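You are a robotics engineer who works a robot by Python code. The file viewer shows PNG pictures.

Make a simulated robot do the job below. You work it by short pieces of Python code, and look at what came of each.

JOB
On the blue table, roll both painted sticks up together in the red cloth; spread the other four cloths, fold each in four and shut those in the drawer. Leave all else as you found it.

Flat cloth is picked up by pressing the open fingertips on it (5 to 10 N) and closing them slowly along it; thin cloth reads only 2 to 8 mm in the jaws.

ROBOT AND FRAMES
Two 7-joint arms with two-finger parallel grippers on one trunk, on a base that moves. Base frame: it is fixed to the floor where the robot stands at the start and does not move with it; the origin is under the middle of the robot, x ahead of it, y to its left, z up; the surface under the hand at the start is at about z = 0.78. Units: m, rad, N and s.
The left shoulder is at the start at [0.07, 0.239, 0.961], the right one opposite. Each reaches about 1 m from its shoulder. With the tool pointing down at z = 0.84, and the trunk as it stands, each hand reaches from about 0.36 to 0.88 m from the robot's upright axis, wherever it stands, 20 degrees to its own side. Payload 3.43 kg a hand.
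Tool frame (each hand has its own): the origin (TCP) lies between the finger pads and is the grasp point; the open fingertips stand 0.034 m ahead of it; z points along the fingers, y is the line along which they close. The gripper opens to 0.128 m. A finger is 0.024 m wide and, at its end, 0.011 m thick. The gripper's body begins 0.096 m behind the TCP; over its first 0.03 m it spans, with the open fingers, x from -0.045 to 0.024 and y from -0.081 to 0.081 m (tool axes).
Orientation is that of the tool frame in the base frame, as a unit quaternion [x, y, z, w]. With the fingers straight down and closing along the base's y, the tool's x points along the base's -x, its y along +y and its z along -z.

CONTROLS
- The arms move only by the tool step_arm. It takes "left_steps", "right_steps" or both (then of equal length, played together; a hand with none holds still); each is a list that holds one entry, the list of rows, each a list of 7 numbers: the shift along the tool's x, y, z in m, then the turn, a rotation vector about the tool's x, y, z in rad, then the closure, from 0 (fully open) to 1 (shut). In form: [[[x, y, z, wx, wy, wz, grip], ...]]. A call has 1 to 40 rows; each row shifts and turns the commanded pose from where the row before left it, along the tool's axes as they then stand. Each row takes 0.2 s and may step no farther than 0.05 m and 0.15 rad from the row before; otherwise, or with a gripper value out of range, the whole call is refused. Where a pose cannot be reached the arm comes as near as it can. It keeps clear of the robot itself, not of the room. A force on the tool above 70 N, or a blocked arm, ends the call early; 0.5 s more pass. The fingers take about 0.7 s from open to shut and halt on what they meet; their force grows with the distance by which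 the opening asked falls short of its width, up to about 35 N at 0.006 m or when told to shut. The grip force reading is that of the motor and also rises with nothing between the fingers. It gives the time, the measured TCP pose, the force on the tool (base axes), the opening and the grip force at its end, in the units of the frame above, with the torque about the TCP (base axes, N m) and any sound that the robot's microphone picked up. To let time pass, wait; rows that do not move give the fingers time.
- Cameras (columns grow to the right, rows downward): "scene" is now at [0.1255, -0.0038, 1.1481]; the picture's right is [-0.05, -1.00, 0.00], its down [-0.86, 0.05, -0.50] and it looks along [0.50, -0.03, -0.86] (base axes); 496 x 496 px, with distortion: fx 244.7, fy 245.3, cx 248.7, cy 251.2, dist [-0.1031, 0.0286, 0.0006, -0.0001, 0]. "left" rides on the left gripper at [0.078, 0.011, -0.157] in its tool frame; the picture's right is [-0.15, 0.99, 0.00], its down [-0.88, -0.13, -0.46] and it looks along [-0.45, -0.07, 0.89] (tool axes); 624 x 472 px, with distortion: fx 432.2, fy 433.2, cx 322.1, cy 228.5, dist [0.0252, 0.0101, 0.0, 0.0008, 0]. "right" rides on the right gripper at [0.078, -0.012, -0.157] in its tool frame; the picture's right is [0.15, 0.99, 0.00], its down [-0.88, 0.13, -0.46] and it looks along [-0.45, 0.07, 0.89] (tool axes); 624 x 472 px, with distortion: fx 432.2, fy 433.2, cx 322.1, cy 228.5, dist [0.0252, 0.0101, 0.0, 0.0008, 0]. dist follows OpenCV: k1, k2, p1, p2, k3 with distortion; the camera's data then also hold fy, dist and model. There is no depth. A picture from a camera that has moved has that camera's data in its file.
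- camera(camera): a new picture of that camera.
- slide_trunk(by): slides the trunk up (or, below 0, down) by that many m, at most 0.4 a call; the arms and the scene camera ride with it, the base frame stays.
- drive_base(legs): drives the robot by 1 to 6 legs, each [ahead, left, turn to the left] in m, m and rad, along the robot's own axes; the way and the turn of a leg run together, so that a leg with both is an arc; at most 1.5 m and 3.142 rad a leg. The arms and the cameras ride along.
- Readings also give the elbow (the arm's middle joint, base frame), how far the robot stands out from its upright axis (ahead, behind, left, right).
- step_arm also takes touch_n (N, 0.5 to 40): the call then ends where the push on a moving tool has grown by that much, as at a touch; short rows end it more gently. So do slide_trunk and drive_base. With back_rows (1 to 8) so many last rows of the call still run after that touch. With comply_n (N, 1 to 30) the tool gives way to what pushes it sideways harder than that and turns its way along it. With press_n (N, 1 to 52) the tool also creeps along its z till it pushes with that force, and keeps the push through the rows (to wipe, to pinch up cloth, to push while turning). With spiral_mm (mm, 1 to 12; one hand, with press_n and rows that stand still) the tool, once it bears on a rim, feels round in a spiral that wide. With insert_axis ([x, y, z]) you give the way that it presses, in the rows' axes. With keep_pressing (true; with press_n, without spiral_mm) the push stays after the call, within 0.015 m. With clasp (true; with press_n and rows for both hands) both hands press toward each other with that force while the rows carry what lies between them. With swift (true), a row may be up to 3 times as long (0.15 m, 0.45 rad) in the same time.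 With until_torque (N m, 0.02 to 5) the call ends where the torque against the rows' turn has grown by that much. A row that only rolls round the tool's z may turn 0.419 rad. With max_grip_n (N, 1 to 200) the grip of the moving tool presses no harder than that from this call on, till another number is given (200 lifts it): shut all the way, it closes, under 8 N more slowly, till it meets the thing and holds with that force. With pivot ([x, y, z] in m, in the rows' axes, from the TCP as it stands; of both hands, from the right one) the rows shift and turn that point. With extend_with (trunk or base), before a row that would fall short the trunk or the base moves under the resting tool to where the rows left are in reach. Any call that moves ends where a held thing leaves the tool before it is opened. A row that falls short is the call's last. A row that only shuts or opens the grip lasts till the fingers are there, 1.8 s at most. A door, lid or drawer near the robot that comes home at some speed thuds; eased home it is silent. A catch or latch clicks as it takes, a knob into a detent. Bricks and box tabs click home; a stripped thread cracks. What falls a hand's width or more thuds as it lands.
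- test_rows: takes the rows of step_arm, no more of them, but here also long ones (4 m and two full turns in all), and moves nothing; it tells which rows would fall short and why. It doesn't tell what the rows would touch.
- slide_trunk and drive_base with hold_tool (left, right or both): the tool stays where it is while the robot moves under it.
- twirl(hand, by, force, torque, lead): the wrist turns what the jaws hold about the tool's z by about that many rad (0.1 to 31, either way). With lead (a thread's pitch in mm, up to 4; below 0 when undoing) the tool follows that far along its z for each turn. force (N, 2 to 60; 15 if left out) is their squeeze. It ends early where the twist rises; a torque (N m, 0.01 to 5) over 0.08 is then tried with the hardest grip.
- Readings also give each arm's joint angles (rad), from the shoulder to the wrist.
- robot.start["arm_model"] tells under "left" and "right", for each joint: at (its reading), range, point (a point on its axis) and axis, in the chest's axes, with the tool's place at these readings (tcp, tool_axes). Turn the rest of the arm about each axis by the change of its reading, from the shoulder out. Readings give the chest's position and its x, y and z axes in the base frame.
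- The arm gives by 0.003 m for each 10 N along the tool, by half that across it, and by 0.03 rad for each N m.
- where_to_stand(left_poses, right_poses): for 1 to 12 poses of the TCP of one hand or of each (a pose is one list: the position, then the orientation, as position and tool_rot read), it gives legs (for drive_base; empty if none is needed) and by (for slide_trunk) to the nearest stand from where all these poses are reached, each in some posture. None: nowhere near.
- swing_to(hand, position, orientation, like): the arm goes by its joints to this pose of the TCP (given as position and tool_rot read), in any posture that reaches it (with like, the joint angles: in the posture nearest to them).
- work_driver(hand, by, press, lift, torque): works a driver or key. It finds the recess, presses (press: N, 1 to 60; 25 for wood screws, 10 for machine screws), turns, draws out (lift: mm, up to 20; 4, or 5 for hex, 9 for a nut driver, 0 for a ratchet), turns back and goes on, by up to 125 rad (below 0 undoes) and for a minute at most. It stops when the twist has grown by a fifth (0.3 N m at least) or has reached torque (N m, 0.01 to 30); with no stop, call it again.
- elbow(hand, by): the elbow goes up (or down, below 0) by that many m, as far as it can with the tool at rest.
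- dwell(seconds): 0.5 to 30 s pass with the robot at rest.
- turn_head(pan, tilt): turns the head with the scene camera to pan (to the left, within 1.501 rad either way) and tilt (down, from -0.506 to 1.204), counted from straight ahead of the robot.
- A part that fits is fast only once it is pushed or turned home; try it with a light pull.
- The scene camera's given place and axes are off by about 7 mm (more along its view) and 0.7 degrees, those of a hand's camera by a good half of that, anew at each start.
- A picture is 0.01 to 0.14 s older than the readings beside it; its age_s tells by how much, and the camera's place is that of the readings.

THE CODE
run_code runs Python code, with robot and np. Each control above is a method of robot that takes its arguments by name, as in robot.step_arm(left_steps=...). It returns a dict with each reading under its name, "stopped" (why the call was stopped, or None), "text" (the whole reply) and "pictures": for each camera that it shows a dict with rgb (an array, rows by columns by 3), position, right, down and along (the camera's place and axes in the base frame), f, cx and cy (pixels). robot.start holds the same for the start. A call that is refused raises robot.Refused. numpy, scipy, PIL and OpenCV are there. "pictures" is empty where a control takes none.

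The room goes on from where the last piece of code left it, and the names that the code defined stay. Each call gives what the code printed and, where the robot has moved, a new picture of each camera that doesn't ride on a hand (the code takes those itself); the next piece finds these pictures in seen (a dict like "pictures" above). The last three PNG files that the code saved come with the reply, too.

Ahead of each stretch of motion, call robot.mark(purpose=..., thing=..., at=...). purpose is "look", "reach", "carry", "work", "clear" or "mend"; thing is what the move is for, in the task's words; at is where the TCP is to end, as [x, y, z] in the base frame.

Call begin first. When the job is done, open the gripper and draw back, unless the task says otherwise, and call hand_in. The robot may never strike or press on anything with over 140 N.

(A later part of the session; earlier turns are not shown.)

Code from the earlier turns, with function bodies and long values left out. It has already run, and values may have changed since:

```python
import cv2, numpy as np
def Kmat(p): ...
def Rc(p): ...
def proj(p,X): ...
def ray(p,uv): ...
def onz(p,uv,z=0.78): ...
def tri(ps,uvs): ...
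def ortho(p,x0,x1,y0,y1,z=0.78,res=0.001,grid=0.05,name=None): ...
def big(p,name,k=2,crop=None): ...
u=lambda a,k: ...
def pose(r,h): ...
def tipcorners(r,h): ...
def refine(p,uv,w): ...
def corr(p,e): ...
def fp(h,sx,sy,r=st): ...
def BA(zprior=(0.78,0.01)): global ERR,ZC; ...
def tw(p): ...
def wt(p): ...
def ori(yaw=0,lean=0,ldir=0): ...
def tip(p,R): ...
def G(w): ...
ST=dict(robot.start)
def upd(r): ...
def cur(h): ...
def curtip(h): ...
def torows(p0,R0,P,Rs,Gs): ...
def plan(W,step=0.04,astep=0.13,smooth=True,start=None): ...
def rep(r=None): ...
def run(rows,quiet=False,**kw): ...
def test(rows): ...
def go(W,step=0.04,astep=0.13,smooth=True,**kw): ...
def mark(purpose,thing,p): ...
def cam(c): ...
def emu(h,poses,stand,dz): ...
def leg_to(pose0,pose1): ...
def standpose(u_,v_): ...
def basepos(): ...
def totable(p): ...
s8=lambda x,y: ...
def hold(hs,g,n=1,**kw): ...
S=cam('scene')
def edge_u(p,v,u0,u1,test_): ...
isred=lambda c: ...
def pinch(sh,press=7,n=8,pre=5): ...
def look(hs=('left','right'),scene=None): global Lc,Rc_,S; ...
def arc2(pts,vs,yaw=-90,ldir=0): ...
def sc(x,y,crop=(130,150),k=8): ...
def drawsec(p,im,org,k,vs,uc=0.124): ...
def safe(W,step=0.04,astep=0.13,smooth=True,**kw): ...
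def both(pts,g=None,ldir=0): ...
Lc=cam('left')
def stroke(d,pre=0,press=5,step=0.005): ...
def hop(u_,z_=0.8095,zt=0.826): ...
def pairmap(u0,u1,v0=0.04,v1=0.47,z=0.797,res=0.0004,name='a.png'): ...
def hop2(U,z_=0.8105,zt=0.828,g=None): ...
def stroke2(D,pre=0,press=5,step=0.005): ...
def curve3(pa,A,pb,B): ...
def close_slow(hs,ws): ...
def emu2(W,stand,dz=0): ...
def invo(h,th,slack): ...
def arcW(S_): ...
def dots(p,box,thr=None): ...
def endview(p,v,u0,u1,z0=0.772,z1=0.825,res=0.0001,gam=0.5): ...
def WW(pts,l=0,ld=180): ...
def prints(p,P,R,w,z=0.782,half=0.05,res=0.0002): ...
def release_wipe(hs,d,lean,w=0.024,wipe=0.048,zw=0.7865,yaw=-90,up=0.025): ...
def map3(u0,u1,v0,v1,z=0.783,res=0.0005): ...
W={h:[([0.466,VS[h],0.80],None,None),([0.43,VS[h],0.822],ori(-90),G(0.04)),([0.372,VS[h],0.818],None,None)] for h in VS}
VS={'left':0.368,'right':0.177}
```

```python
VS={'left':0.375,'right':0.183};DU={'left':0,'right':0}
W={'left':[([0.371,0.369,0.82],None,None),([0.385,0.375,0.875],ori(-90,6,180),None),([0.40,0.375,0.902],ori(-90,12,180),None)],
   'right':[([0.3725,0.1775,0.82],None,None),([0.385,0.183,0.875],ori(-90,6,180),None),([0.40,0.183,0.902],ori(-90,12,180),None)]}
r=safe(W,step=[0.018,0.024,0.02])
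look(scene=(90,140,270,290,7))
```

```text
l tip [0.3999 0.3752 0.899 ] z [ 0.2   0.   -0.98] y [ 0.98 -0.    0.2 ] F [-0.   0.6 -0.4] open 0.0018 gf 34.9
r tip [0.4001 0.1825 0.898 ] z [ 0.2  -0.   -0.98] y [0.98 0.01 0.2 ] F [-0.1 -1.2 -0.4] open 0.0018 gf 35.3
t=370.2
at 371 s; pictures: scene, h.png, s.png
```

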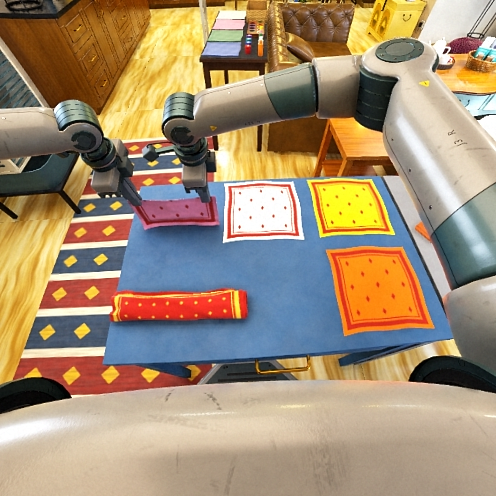

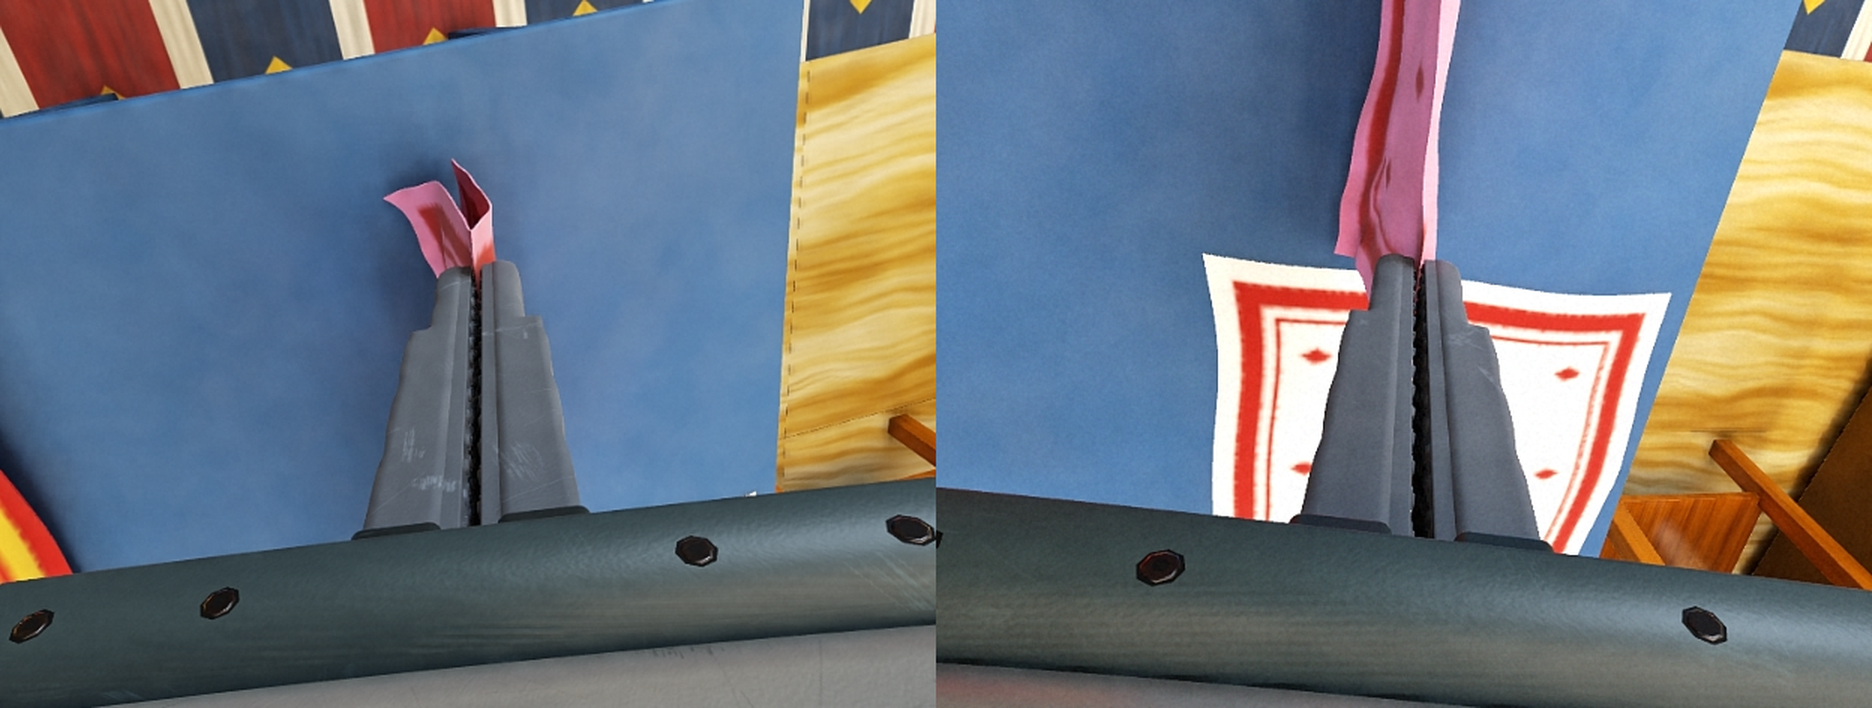

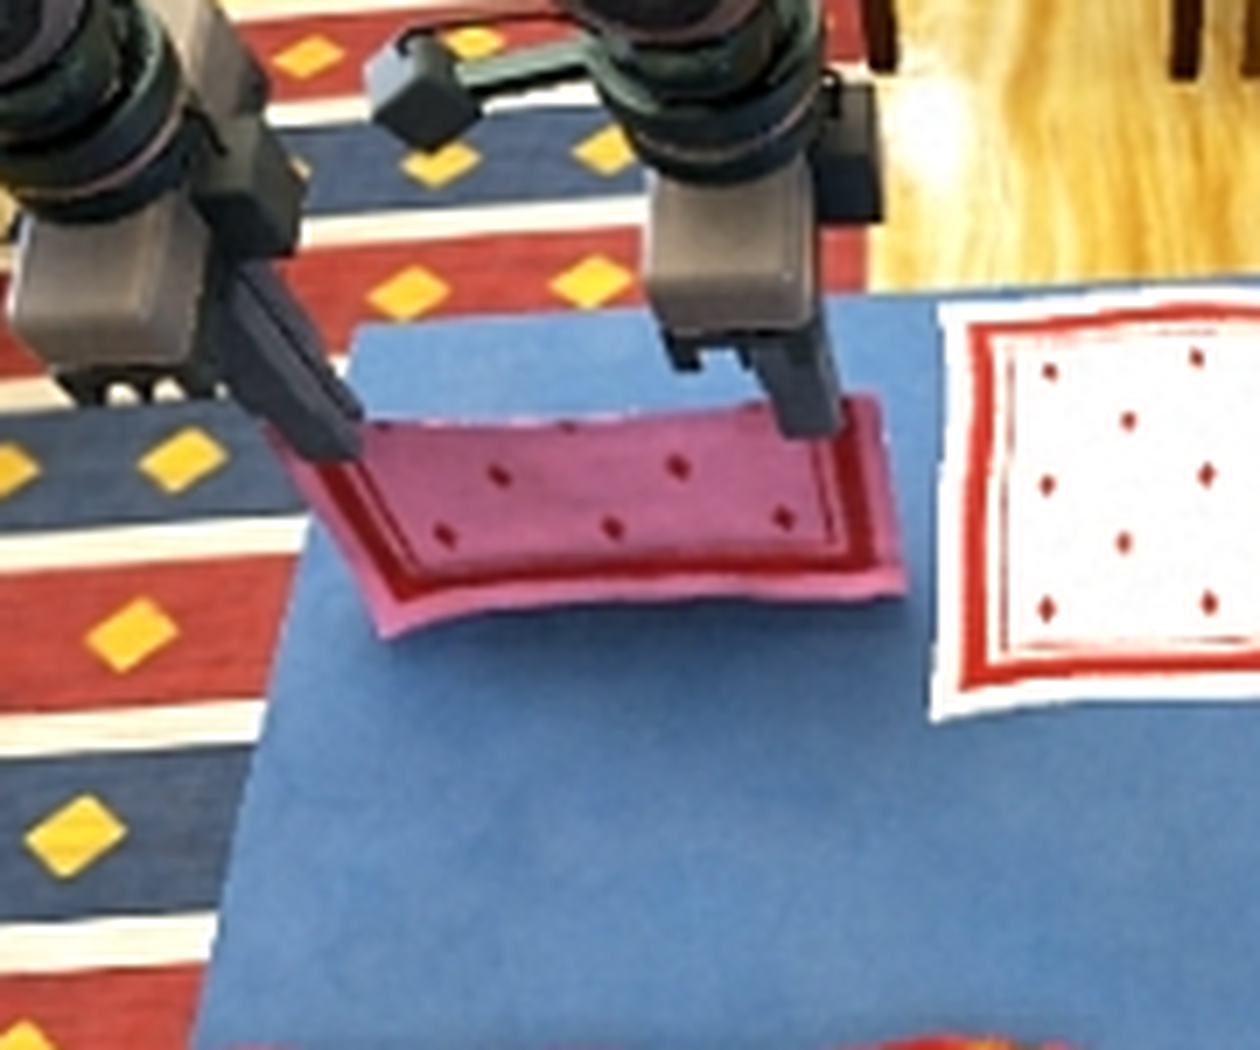

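```python
mark('work','pink cloth',[0.342,0.183,0.793])
W={h:[([0.30,VS[h],0.905],ori(-90),None),([0.228,VS[h],0.897],ori(-90,4,0),None)]+[([u_,VS[h],z_],ori(-90,l_,0),None) for u_,z_,l_ in [(0.232,0.884,8),(0.25,0.874,14),(0.28,0.857,22),(0.308,0.831,29),(0.33,0.806,35),(0.342,0.7935,38)]] for h in VS}
r=safe(W,step=[0.028,0.022,0.008,0.013,0.017,0.018,0.017,0.011])
look(scene=(90,160,270,310,7))
```

```text
l tip [0.3424 0.3742 0.7938] z [-0.61  0.   -0.79] y [ 0.79  0.   -0.61] F [ 0.2 -0.5  0.7] open 0.0018 gf 35.7
r tip [0.342  0.183  0.7935] z [-0.61 -0.   -0.79] y [ 0.79 -0.   -0.61] F [0.2 1.4 2.4] open 0.0018 gf 35.1
t=375.9
at 376 s; pictures: scene, h.png, s.png
```

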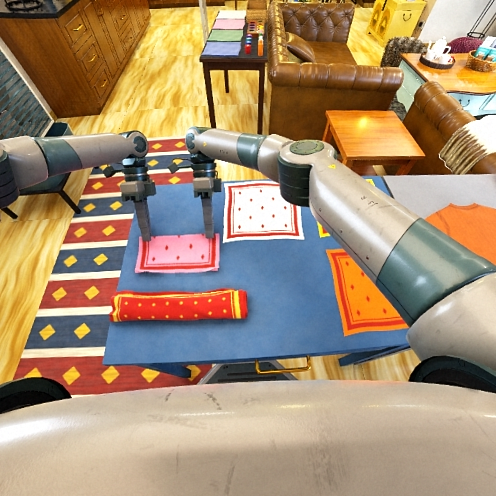

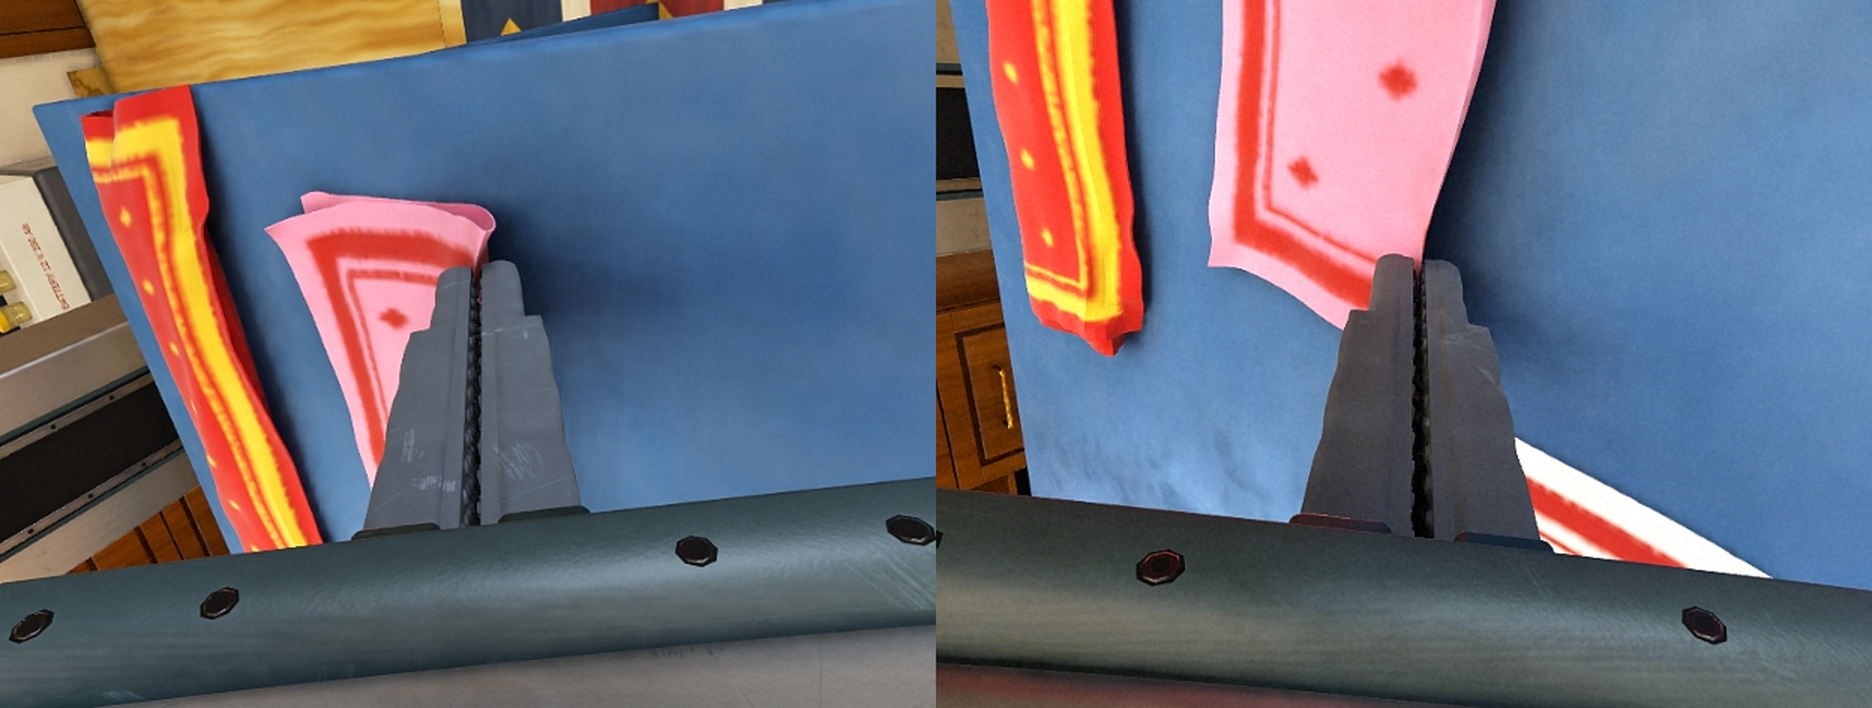

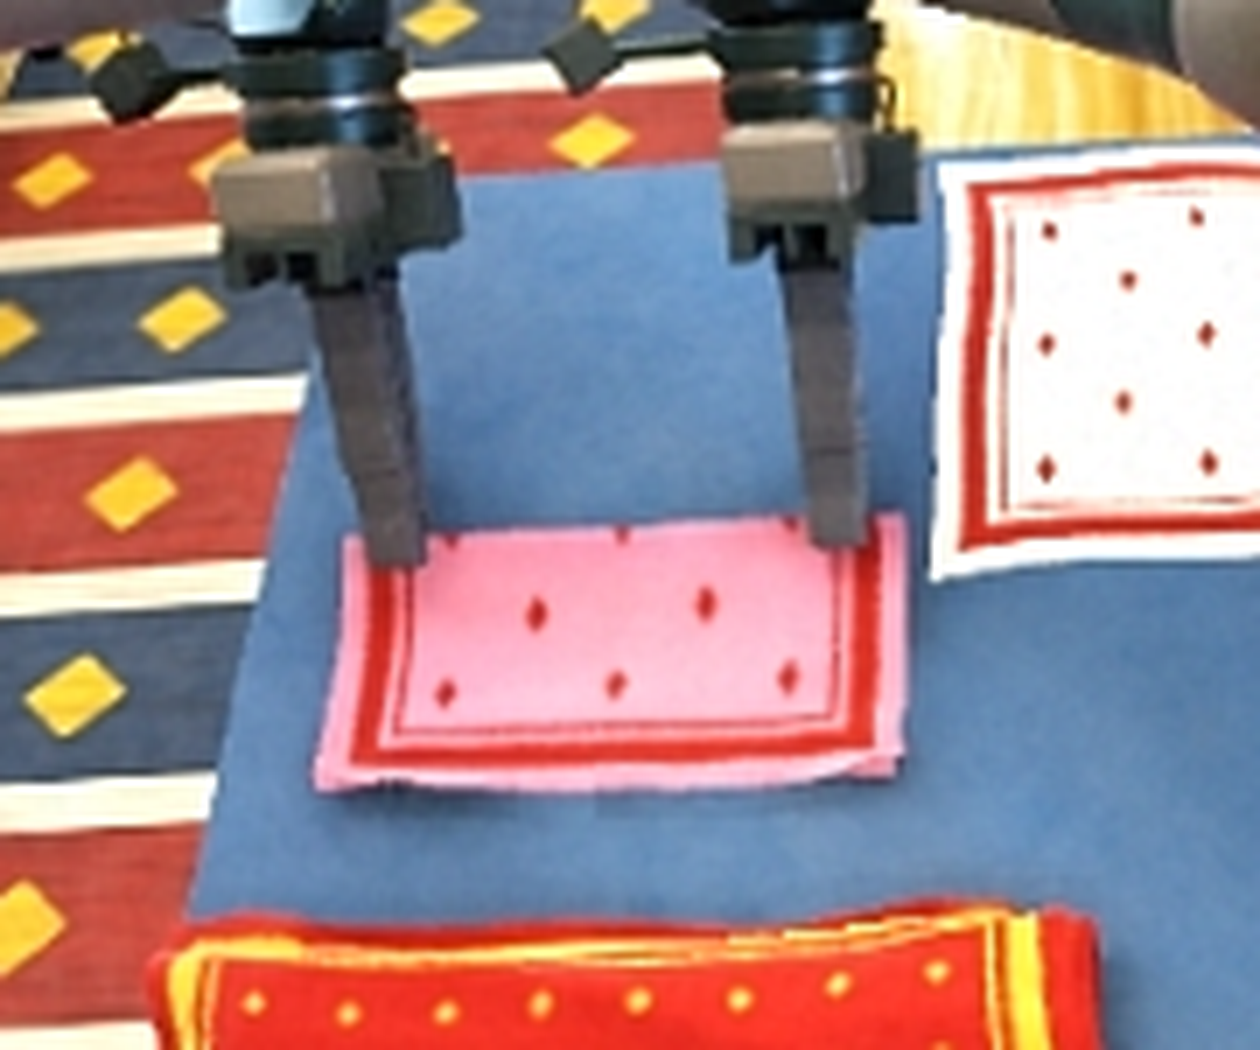

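```python
def release(hs,d,lean,w=0.02,yaw=-90,out=0.026):
    d=np.array([d[0],d[1],0.]);ld=np.degrees(np.arctan2(d[1],d[0]));g=G(w);W={}
    for h in hs:
        e_=curtip(h);o_=e_+(w/2-0.0008)*(-d*np.cos(np.radians(lean))+np.array([0,0,np.sin(np.radians(lean))]))
        W[h]=[(o_,ori(yaw,lean,ld),g),(o_+0.001*d,ori(yaw,lean-1,ld),g),(o_+out*d+[0,0,0.004],ori(yaw,lean-10,ld),g),(o_+(out+0.012)*d+[0,0,0.03],ori(yaw,lean-20,ld),g)]
    return W,[0.004,0.002,0.011,0.02]
mark('clear','pink cloth',[0.38,0.183,0.83])
W,st=release(VS,(1,0),38)
r=safe(W,step=st)
mark('reach','white cloth',[0.452,-0.076,0.783])
r=safe({'left':[([0.42,0.28,0.85],ori(-90),G(0.04)),([0.452,0.118,0.825],None,None)],'right':[([0.42,0.085,0.85],ori(-90),G(0.04)),([0.452,-0.076,0.825],None,None)]},step=0.04)
look(scene=(110,160,320,300,6))
map3(0.30,0.60,-0.15,0.17)
```

```text
l tip [0.3738 0.3747 0.8292] z [-0.31 -0.01 -0.95] y [ 0.95 -0.01 -0.31] F [-0.4 -0.1  0.1] open 0.0193 gf 0.1
r tip [0.3732 0.183  0.829 ] z [-0.31 -0.   -0.95] y [ 0.95  0.   -0.31] F [0.4 1.3 1. ] open 0.0186 gf 0.1
t=378.2
l tip [0.4526 0.1183 0.824 ] z [ 0. -0. -1.] y [ 1. -0.  0.] F [-0.1  0.3  0.5] open 0.0384 gf 0.1
r tip [ 0.452  -0.0753  0.8239] z [ 0.  0. -1.] y [1. 0. 0.] F [-0.  -0.4 -0.1] open 0.0386 gf 0.0
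t=380.6
at 381 s; pictures: scene, h.png, s.png, a.png
```

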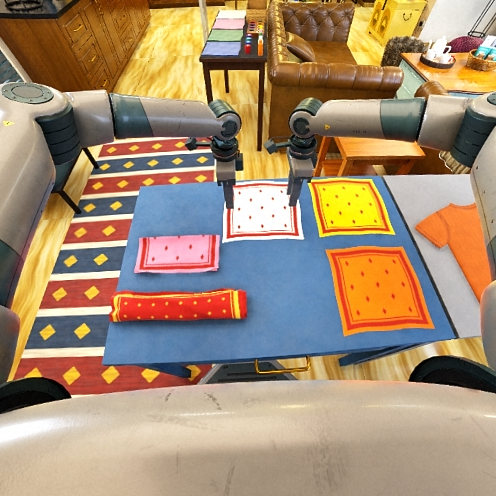

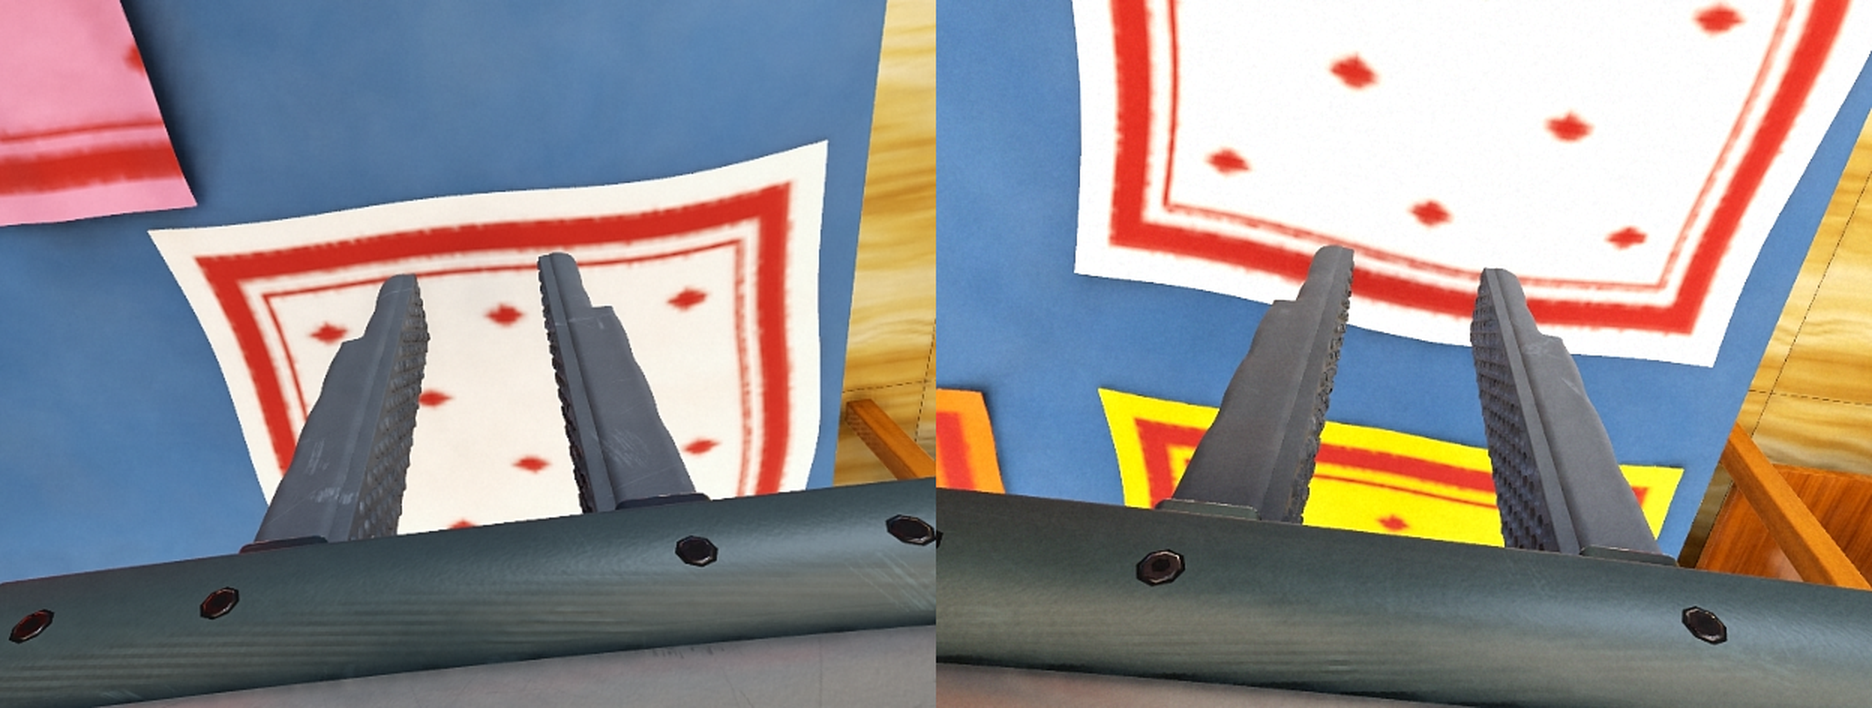

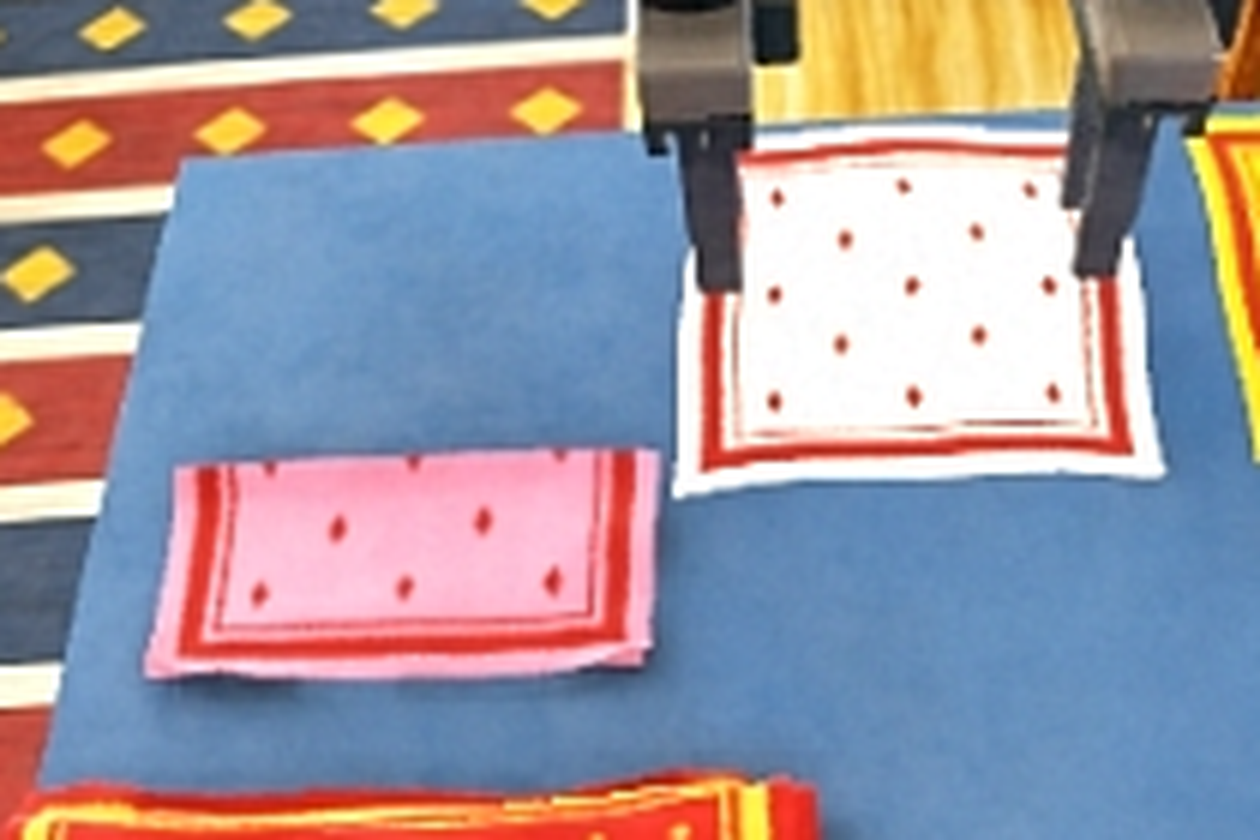

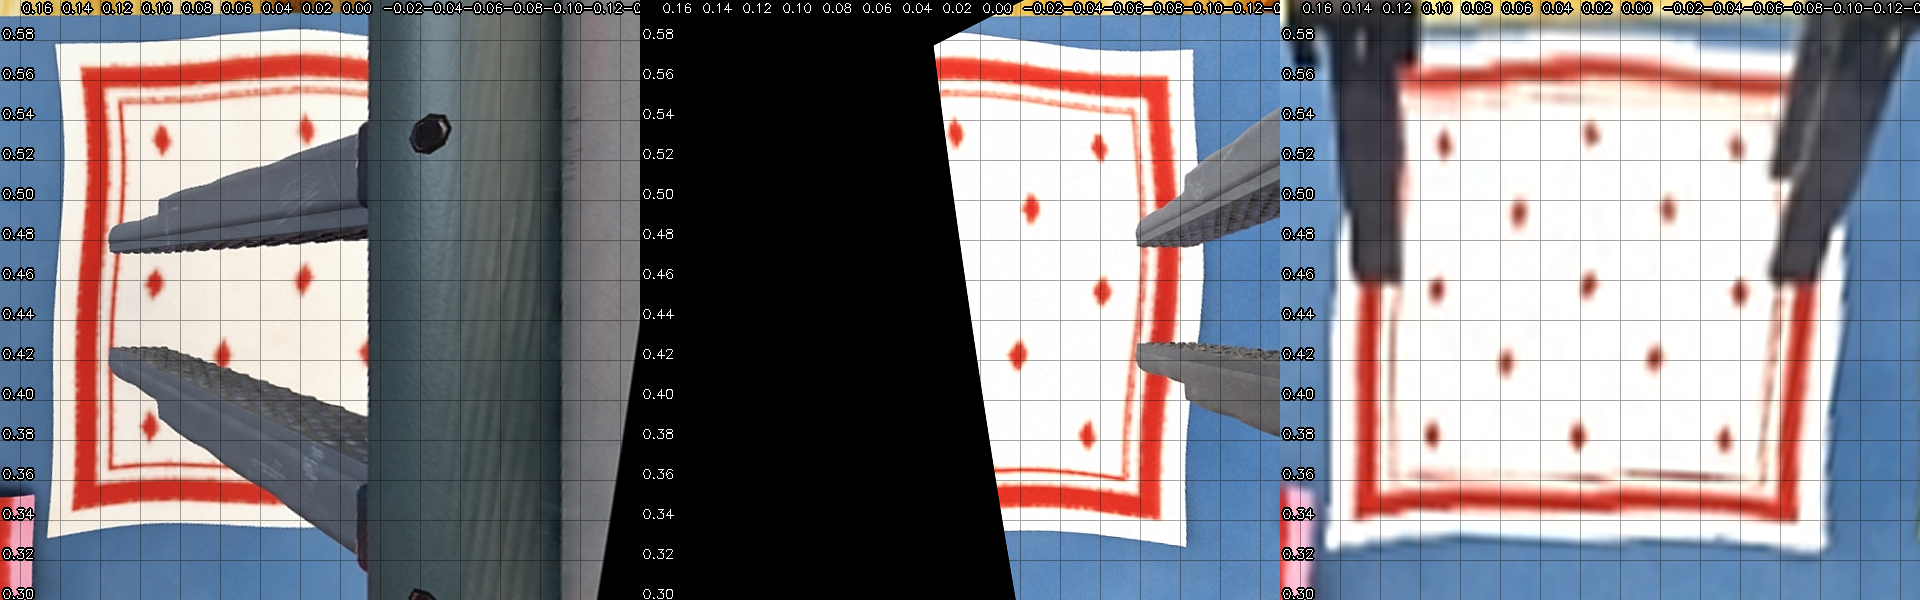

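```python
r=safe({'left':[([0.4575,0.116,0.797],ori(-91),None),([0.4575,0.116,0.7832],None,None)],'right':[([0.4535,-0.076,0.797],ori(-91),None),([0.4535,-0.076,0.7832],None,None)]},step=[0.016,0.008])
mark('work','white cloth',[0.23,-0.091,0.793])
r=pinch({'left':[0,0,0],'right':[0,0,0]},pre=3,n=9,press=8)
if min(ST['left_opening'],ST['right_opening'])>0.001:
    VS={'left':0.102,'right':-0.0905}
    W={'left':[([0.457,0.116,0.82],None,None),([0.44,0.108,0.878],ori(-90,5,180),None),([0.41,0.102,0.90],ori(-90,10,180),None)],
       'right':[([0.4535,-0.076,0.82],None,None),([0.439,-0.084,0.878],ori(-90,5,180),None),([0.41,-0.0905,0.90],ori(-90,10,180),None)]}
    r=safe(W,step=[0.018,0.024,0.02])
look(scene=(170,140,350,290,7))
```

```text
l tip [0.4576 0.1158 0.7837] z [-0.  0. -1.] y [ 1.   -0.02 -0.  ] F [-0.  -0.1  0.4] open 0.0384 gf 0.0
r tip [ 0.4533 -0.0765  0.7834] z [-0.  0. -1.] y [ 1.   -0.02 -0.  ] F [-0.1 -0.4  0.4] open 0.0386 gf 0.0
t=382.2
  t=387.0 left joints allow a turn about the tool's z of: [2.443, -3.491] | right joints allow a turn about the tool's z of: [3.491, -2.443]
l tip [0.4577 0.1159 0.7814] z [ 0.  0. -1.] y [ 1.   -0.01  0.  ] F [-0.9  0.4  7.7] open 0.0018 gf 34.9
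r tip [ 0.4537 -0.0762  0.7813] z [ 0.  0. -1.] y [ 1.   -0.02  0.  ] F [-0.2  0.1  8. ] open 0.0018 gf 34.8
l tip [0.4096 0.1021 0.8962] z [ 0.17 -0.   -0.99] y [ 0.99 -0.    0.17] F [ 0.3 -0.8  0.6] open 0.0018 gf 34.4
r tip [ 0.4107 -0.0908  0.8964] z [ 0.17 -0.   -0.99] y [0.99 0.   0.17] F [ 0.2  0.4 -0.5] open 0.0018 gf 35.0
t=389.3
at 391 s; pictures: scene, h.png, s.png
```

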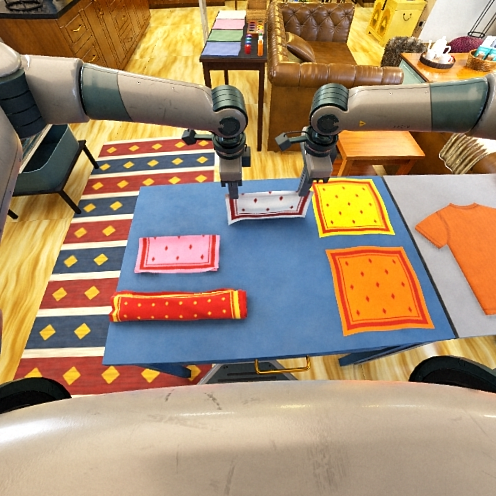

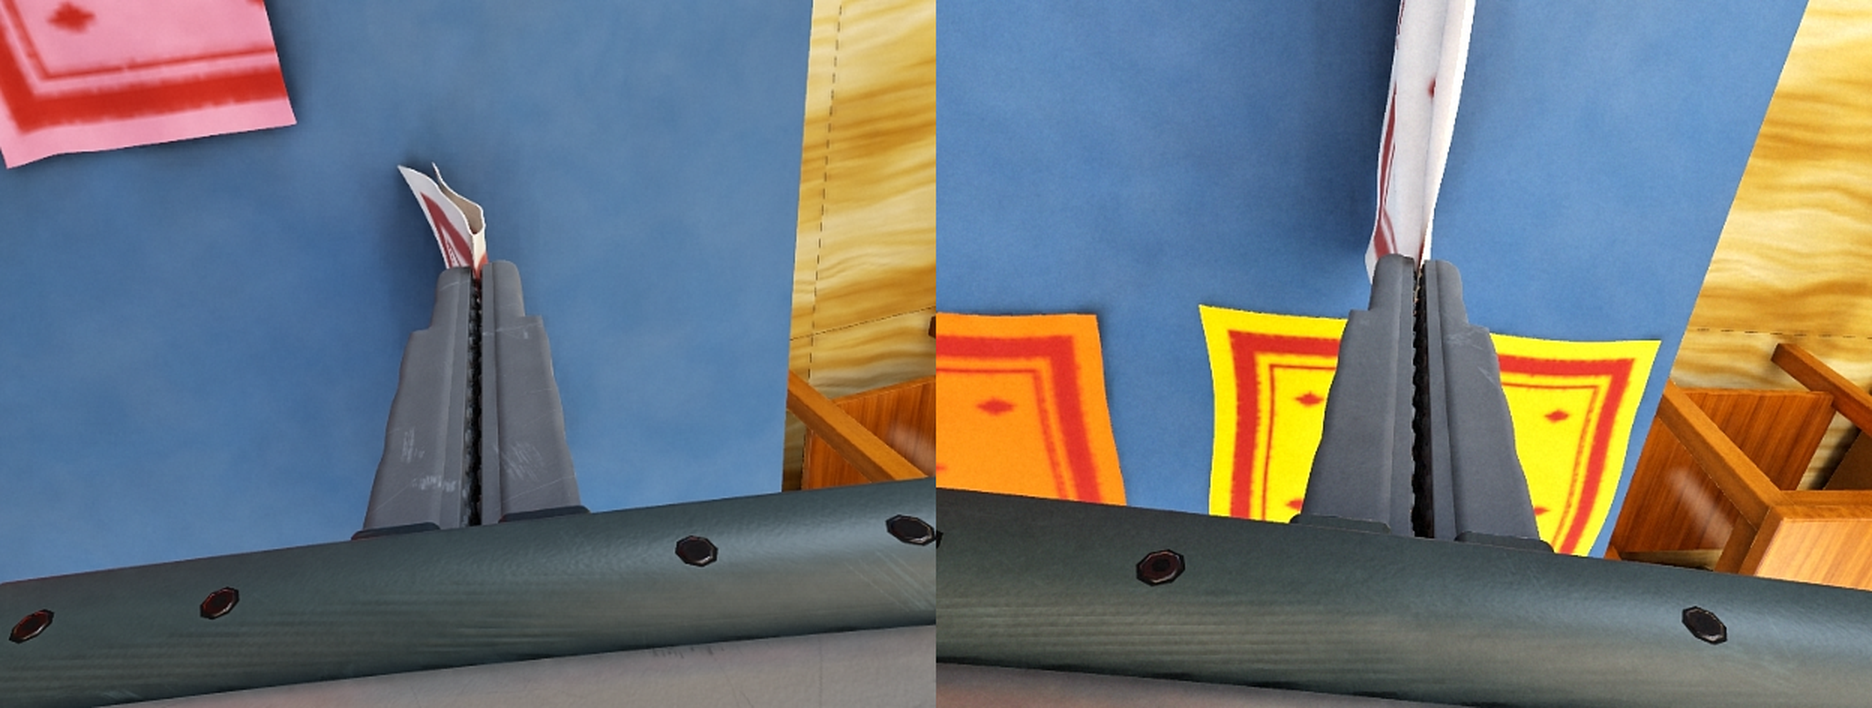

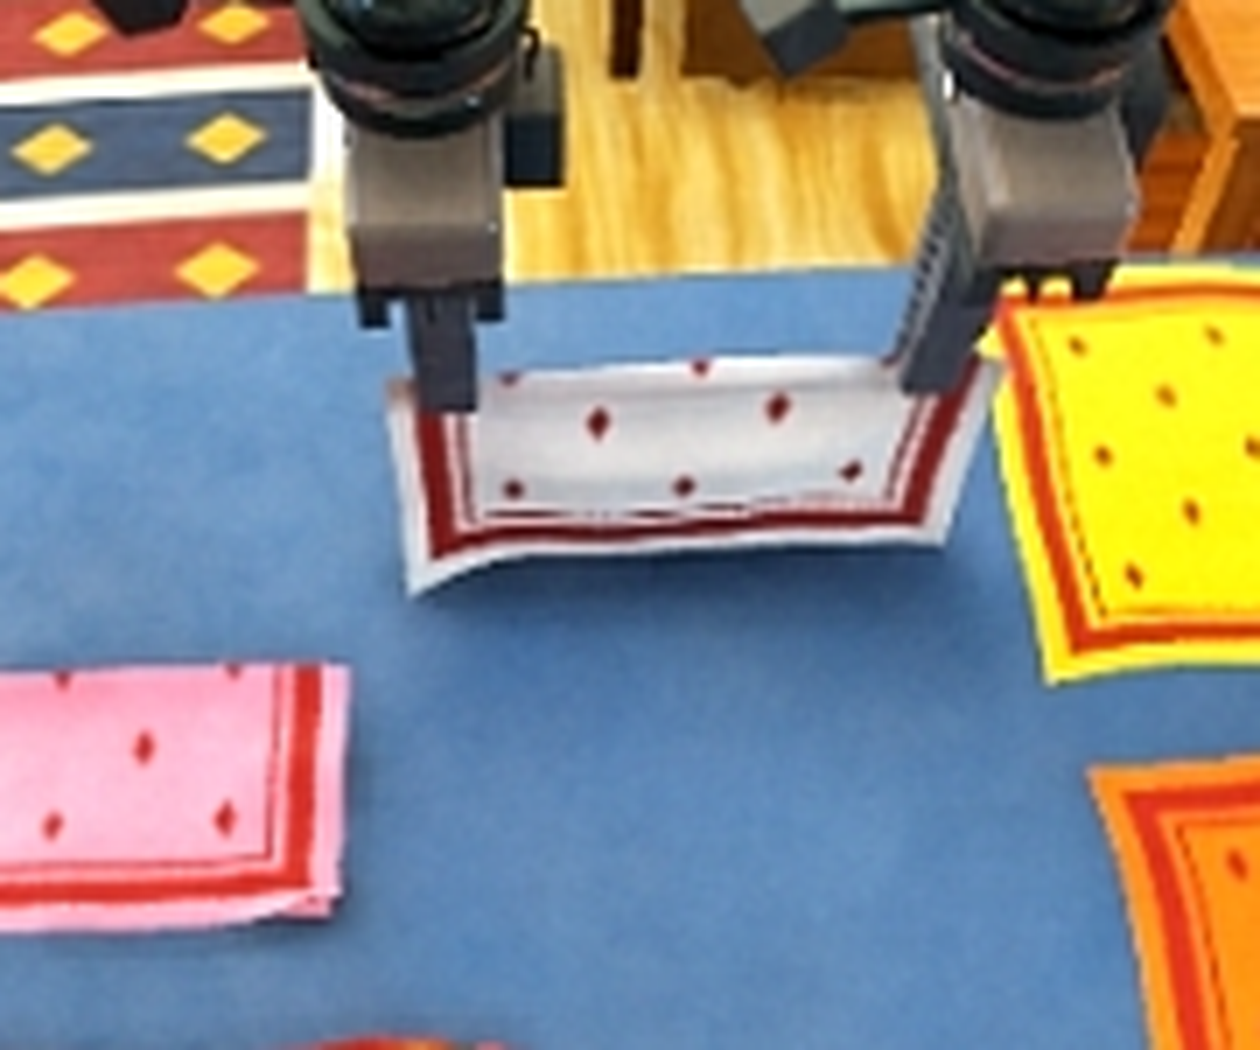

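```python
X=tri([Lc,S],[np.array([399,165])/1.5-0.17,[170+413/7-0.43,140+597/7-0.43]]);print(X)
print(onz(Lc,np.array([[433,163],[399,165],[440,183],[418,173]])/1.5-0.17,X[0][2]).round(3))
big(Lc,'b.png',8,(250,95,350,195))
```

```text
(array([0.39387508, 0.1261298 , 0.77863799]), [0.0008, 0.0008])
[[0.409 0.125 0.779]
 [0.394 0.127 0.779]
 [0.411 0.115 0.779]
 [0.402 0.122 0.779]]
at 391 s; pictures: b.png
```

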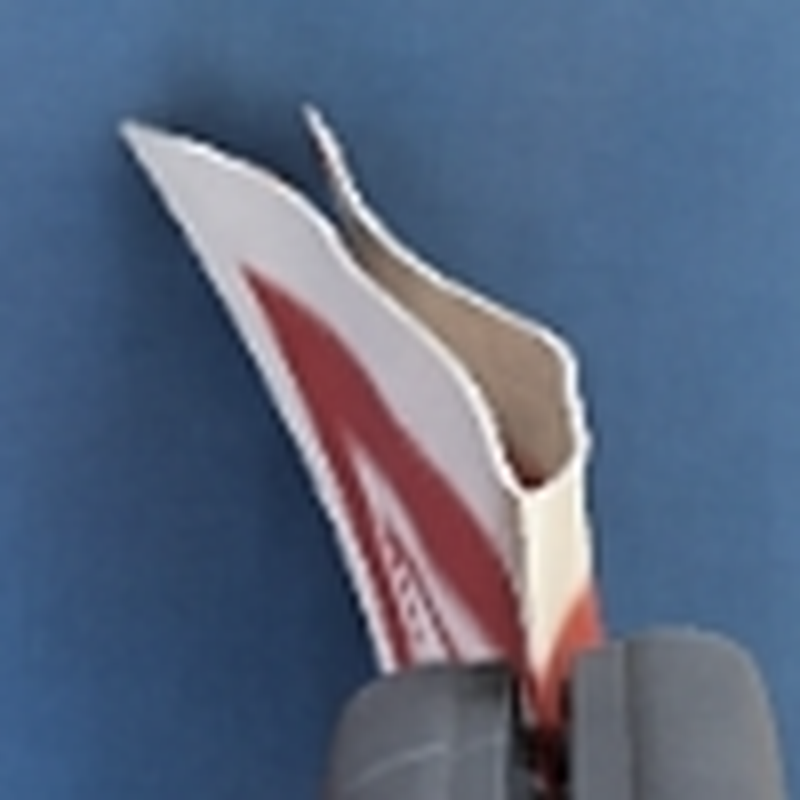

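```python
def lay_away(VS,u0,pre):
    """u0: tips' u at touch-down; ends 0.114 farther"""
    pts=pre+[(u0,0.903,4),(u0+0.004,0.889,8),(u0+0.022,0.878,14),(u0+0.052,0.859,22),(u0+0.080,0.832,29),(u0+0.102,0.806,35),(u0+0.114,0.7935,38)]
    return {h:[([u_,VS[h],z_],ori(-90,l_,0),None) for u_,z_,l_ in pts] for h in VS},[0.028]*len(pre)+[0.022,0.008,0.013,0.017,0.018,0.017,0.011]
W,st=lay_away(VS,0.215,[(0.385,0.915,-8),(0.28,0.915,0)])
mark('work','white cloth',[0.329,-0.0905,0.793])
r=safe(W,step=st)
look(scene=(170,170,350,320,7))
```

```text
l tip [0.33   0.1021 0.7931] z [-0.61  0.   -0.79] y [ 0.79 -0.   -0.61] F [ 0.2 -0.8  0.5] open 0.0018 gf 34.2
r tip [ 0.3284 -0.09    0.7933] z [-0.61 -0.   -0.79] y [ 0.79  0.   -0.61] F [-0.5  2.   1.8] open 0.0018 gf 35.2
t=396.1
at 396 s; pictures: scene, h.png, s.png
```

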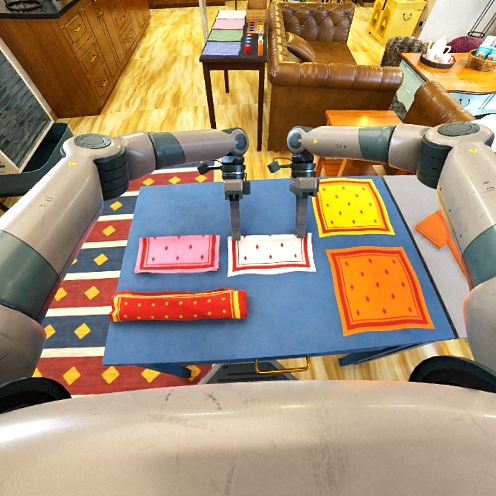

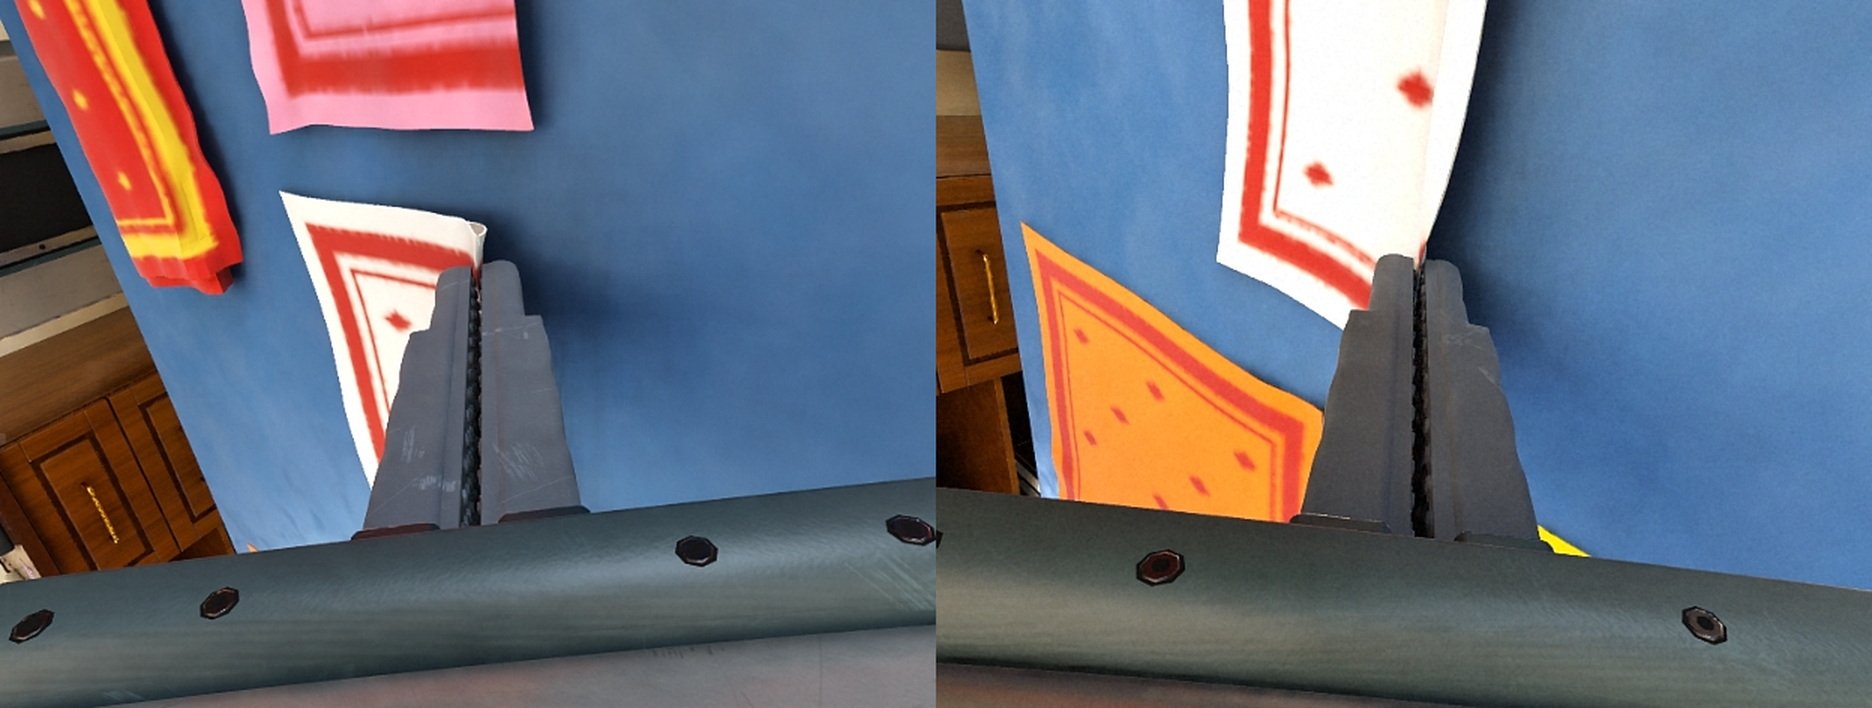

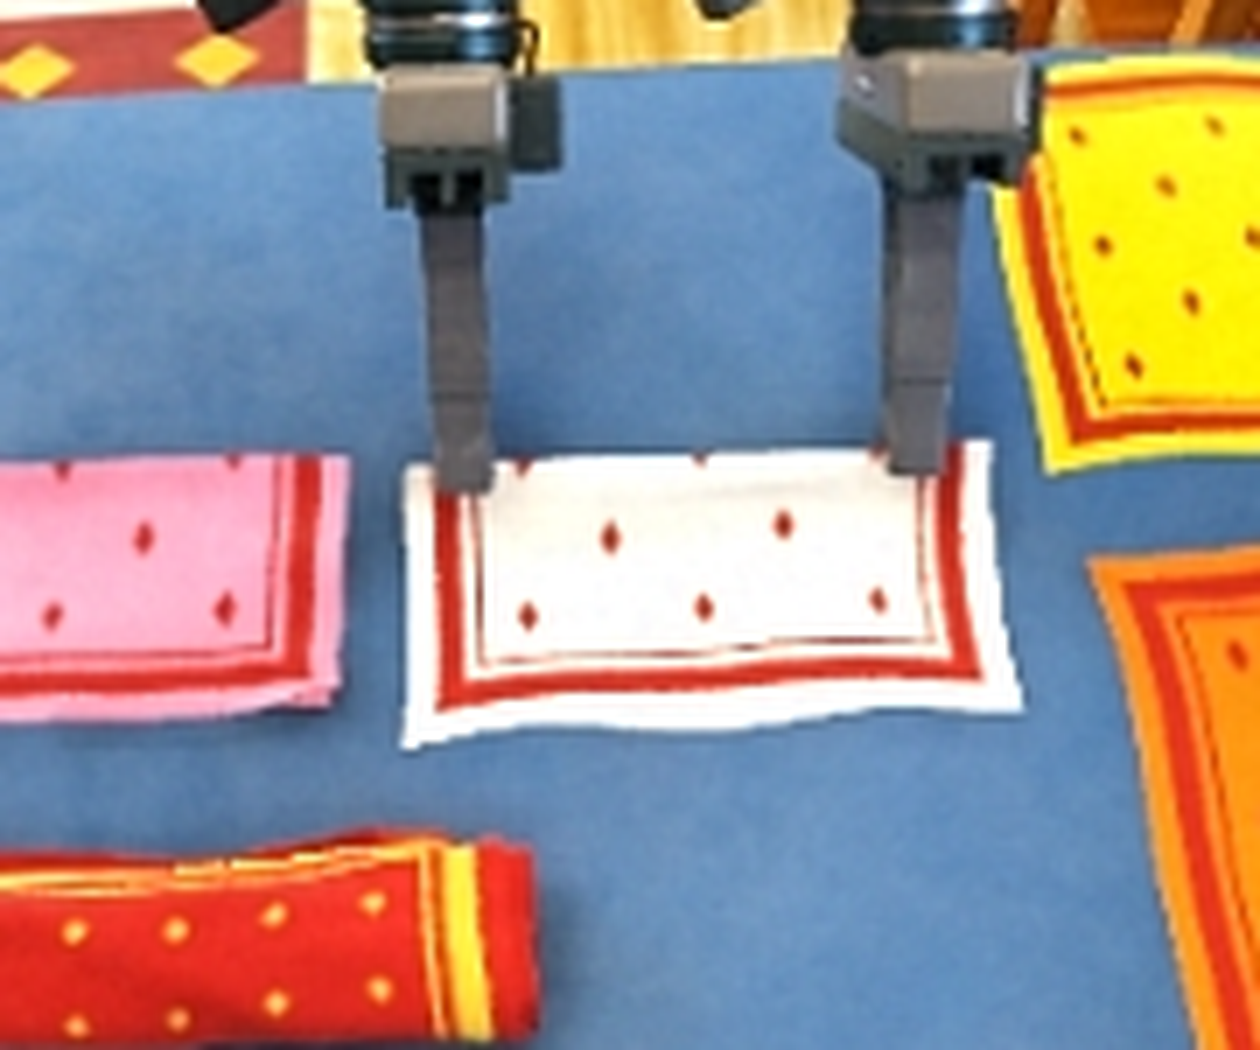

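```python
mark('clear','white cloth',[0.36,-0.09,0.83])
W,st=release(VS,(1,0),38)
r=safe(W,step=st)
def seq(VS,uc,u0):
    pts=[(uc,0.83,0),(uc,0.783,0),(uc,0.90,0),(u0,0.903,4),(u0+0.052,0.859,22),(u0+0.114,0.7935,38),(u0+0.135,0.805,28)]
    return {h:[([u_,VS[h],z_],ori(-90,l_,0),None) for u_,z_,l_ in pts] for h in VS}
Wo=seq({'left':-0.186,'right':-0.381},0.161,0.045);Wy=seq({'left':-0.182,'right':-0.378},0.459,0.215)
Wall={h:Wo[h]+Wy[h] for h in Wo}
for st_ in [(-0.26,-0.12),(-0.28,-0.18),(-0.30,-0.2),(-0.31,-0.25)]:
    for dz in (0,-0.08):
        print(st_,dz,emu2(Wall,st_,dz)[:420].replace('\n',' || '))
```

```text
l tip [0.3608 0.1029 0.8285] z [-0.31 -0.   -0.95] y [ 0.95  0.   -0.31] F [-0.3 -0.2 -0.2] open 0.0189 gf 0.0
r tip [ 0.3595 -0.0899  0.8289] z [-0.31 -0.   -0.95] y [ 0.95  0.   -0.31] F [0.1 0.5 0.6] open 0.0186 gf 0.1
t=398.4
(-0.26, -0.12) 0 left hand would fall short: row 13 (row 13: the arm is stretched; short by 0.005 m and 0.017 rad; another posture of the arm reaches the last pose; with extend_with the robot looks for a place from which the rows are in reach) || right hand would fall short: row 4, 5 (row 4: joint 4 at its end (1 is at the shoulder); short by 0.065 m and 0.035 rad; another posture of the arm reaches the last pose; with extend_with the r
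(-0.26, -0.12) -0.08 right hand would fall short: row 4, 5 (row 4: joint 4 at its end (1 is at the shoulder); short by 0.064 m and 0.035 rad; another posture of the arm reaches the last pose; with extend_with the robot looks for a place from which the rows are in reach)
(-0.28, -0.18) 0 left hand would fall short: row 13 (row 13: the arm is stretched; short by 0.003 m and 0.017 rad; another posture of the arm reaches the last pose; with extend_with the robot looks for a place from which the rows are in reach) || right hand would fall short: row 4 (row 4: joint 4 at its end (1 is at the shoulder); short by 0.039 m and 0.017 rad; another posture of the arm reaches the last pose; with extend_with the robo
(-0.28, -0.18) -0.08 right hand would fall short: row 4 (row 4: joint 4 at its end (1 is at the shoulder); short by 0.038 m and 0.017 rad; another posture of the arm reaches the last pose; with extend_with the robot looks for a place from which the rows are in reach)
(-0.3, -0.2) 0 left hand would fall short: row 13 (row 13: the arm is stretched; short by 0.011 m and 0.035 rad; another posture of the arm reaches the last pose; with extend_with the robot looks for a place from which the rows are in reach) || right hand would fall short: row 4 (row 4: joint 4 at its end (1 is at the shoulder); short by 0.011 m and 0.0 rad; another posture of the arm reaches the last pose; with extend_with the robot 
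(-0.3, -0.2) -0.08 right hand would fall short: row 4 (row 4: joint 4 at its end (1 is at the shoulder); short by 0.011 m and 0.0 rad; another posture of the arm reaches the last pose; with extend_with the robot looks for a place from which the rows are in reach)
(-0.31, -0.25) 0 left hand would fall short: row 13 (row 13: the arm is stretched; short by 0.009 m and 0.017 rad; another posture of the arm reaches the last pose; with extend_with the robot looks for a place from which the rows are in reach) || right hand would fall short: row 13 (row 13: the arm is stretched; short by 0.003 m and 0.017 rad; another posture of the arm reaches the last pose; with extend_with the robot looks for a place
(-0.31, -0.25) -0.08 every row is in reach
at 398 s; pictures: scene
```

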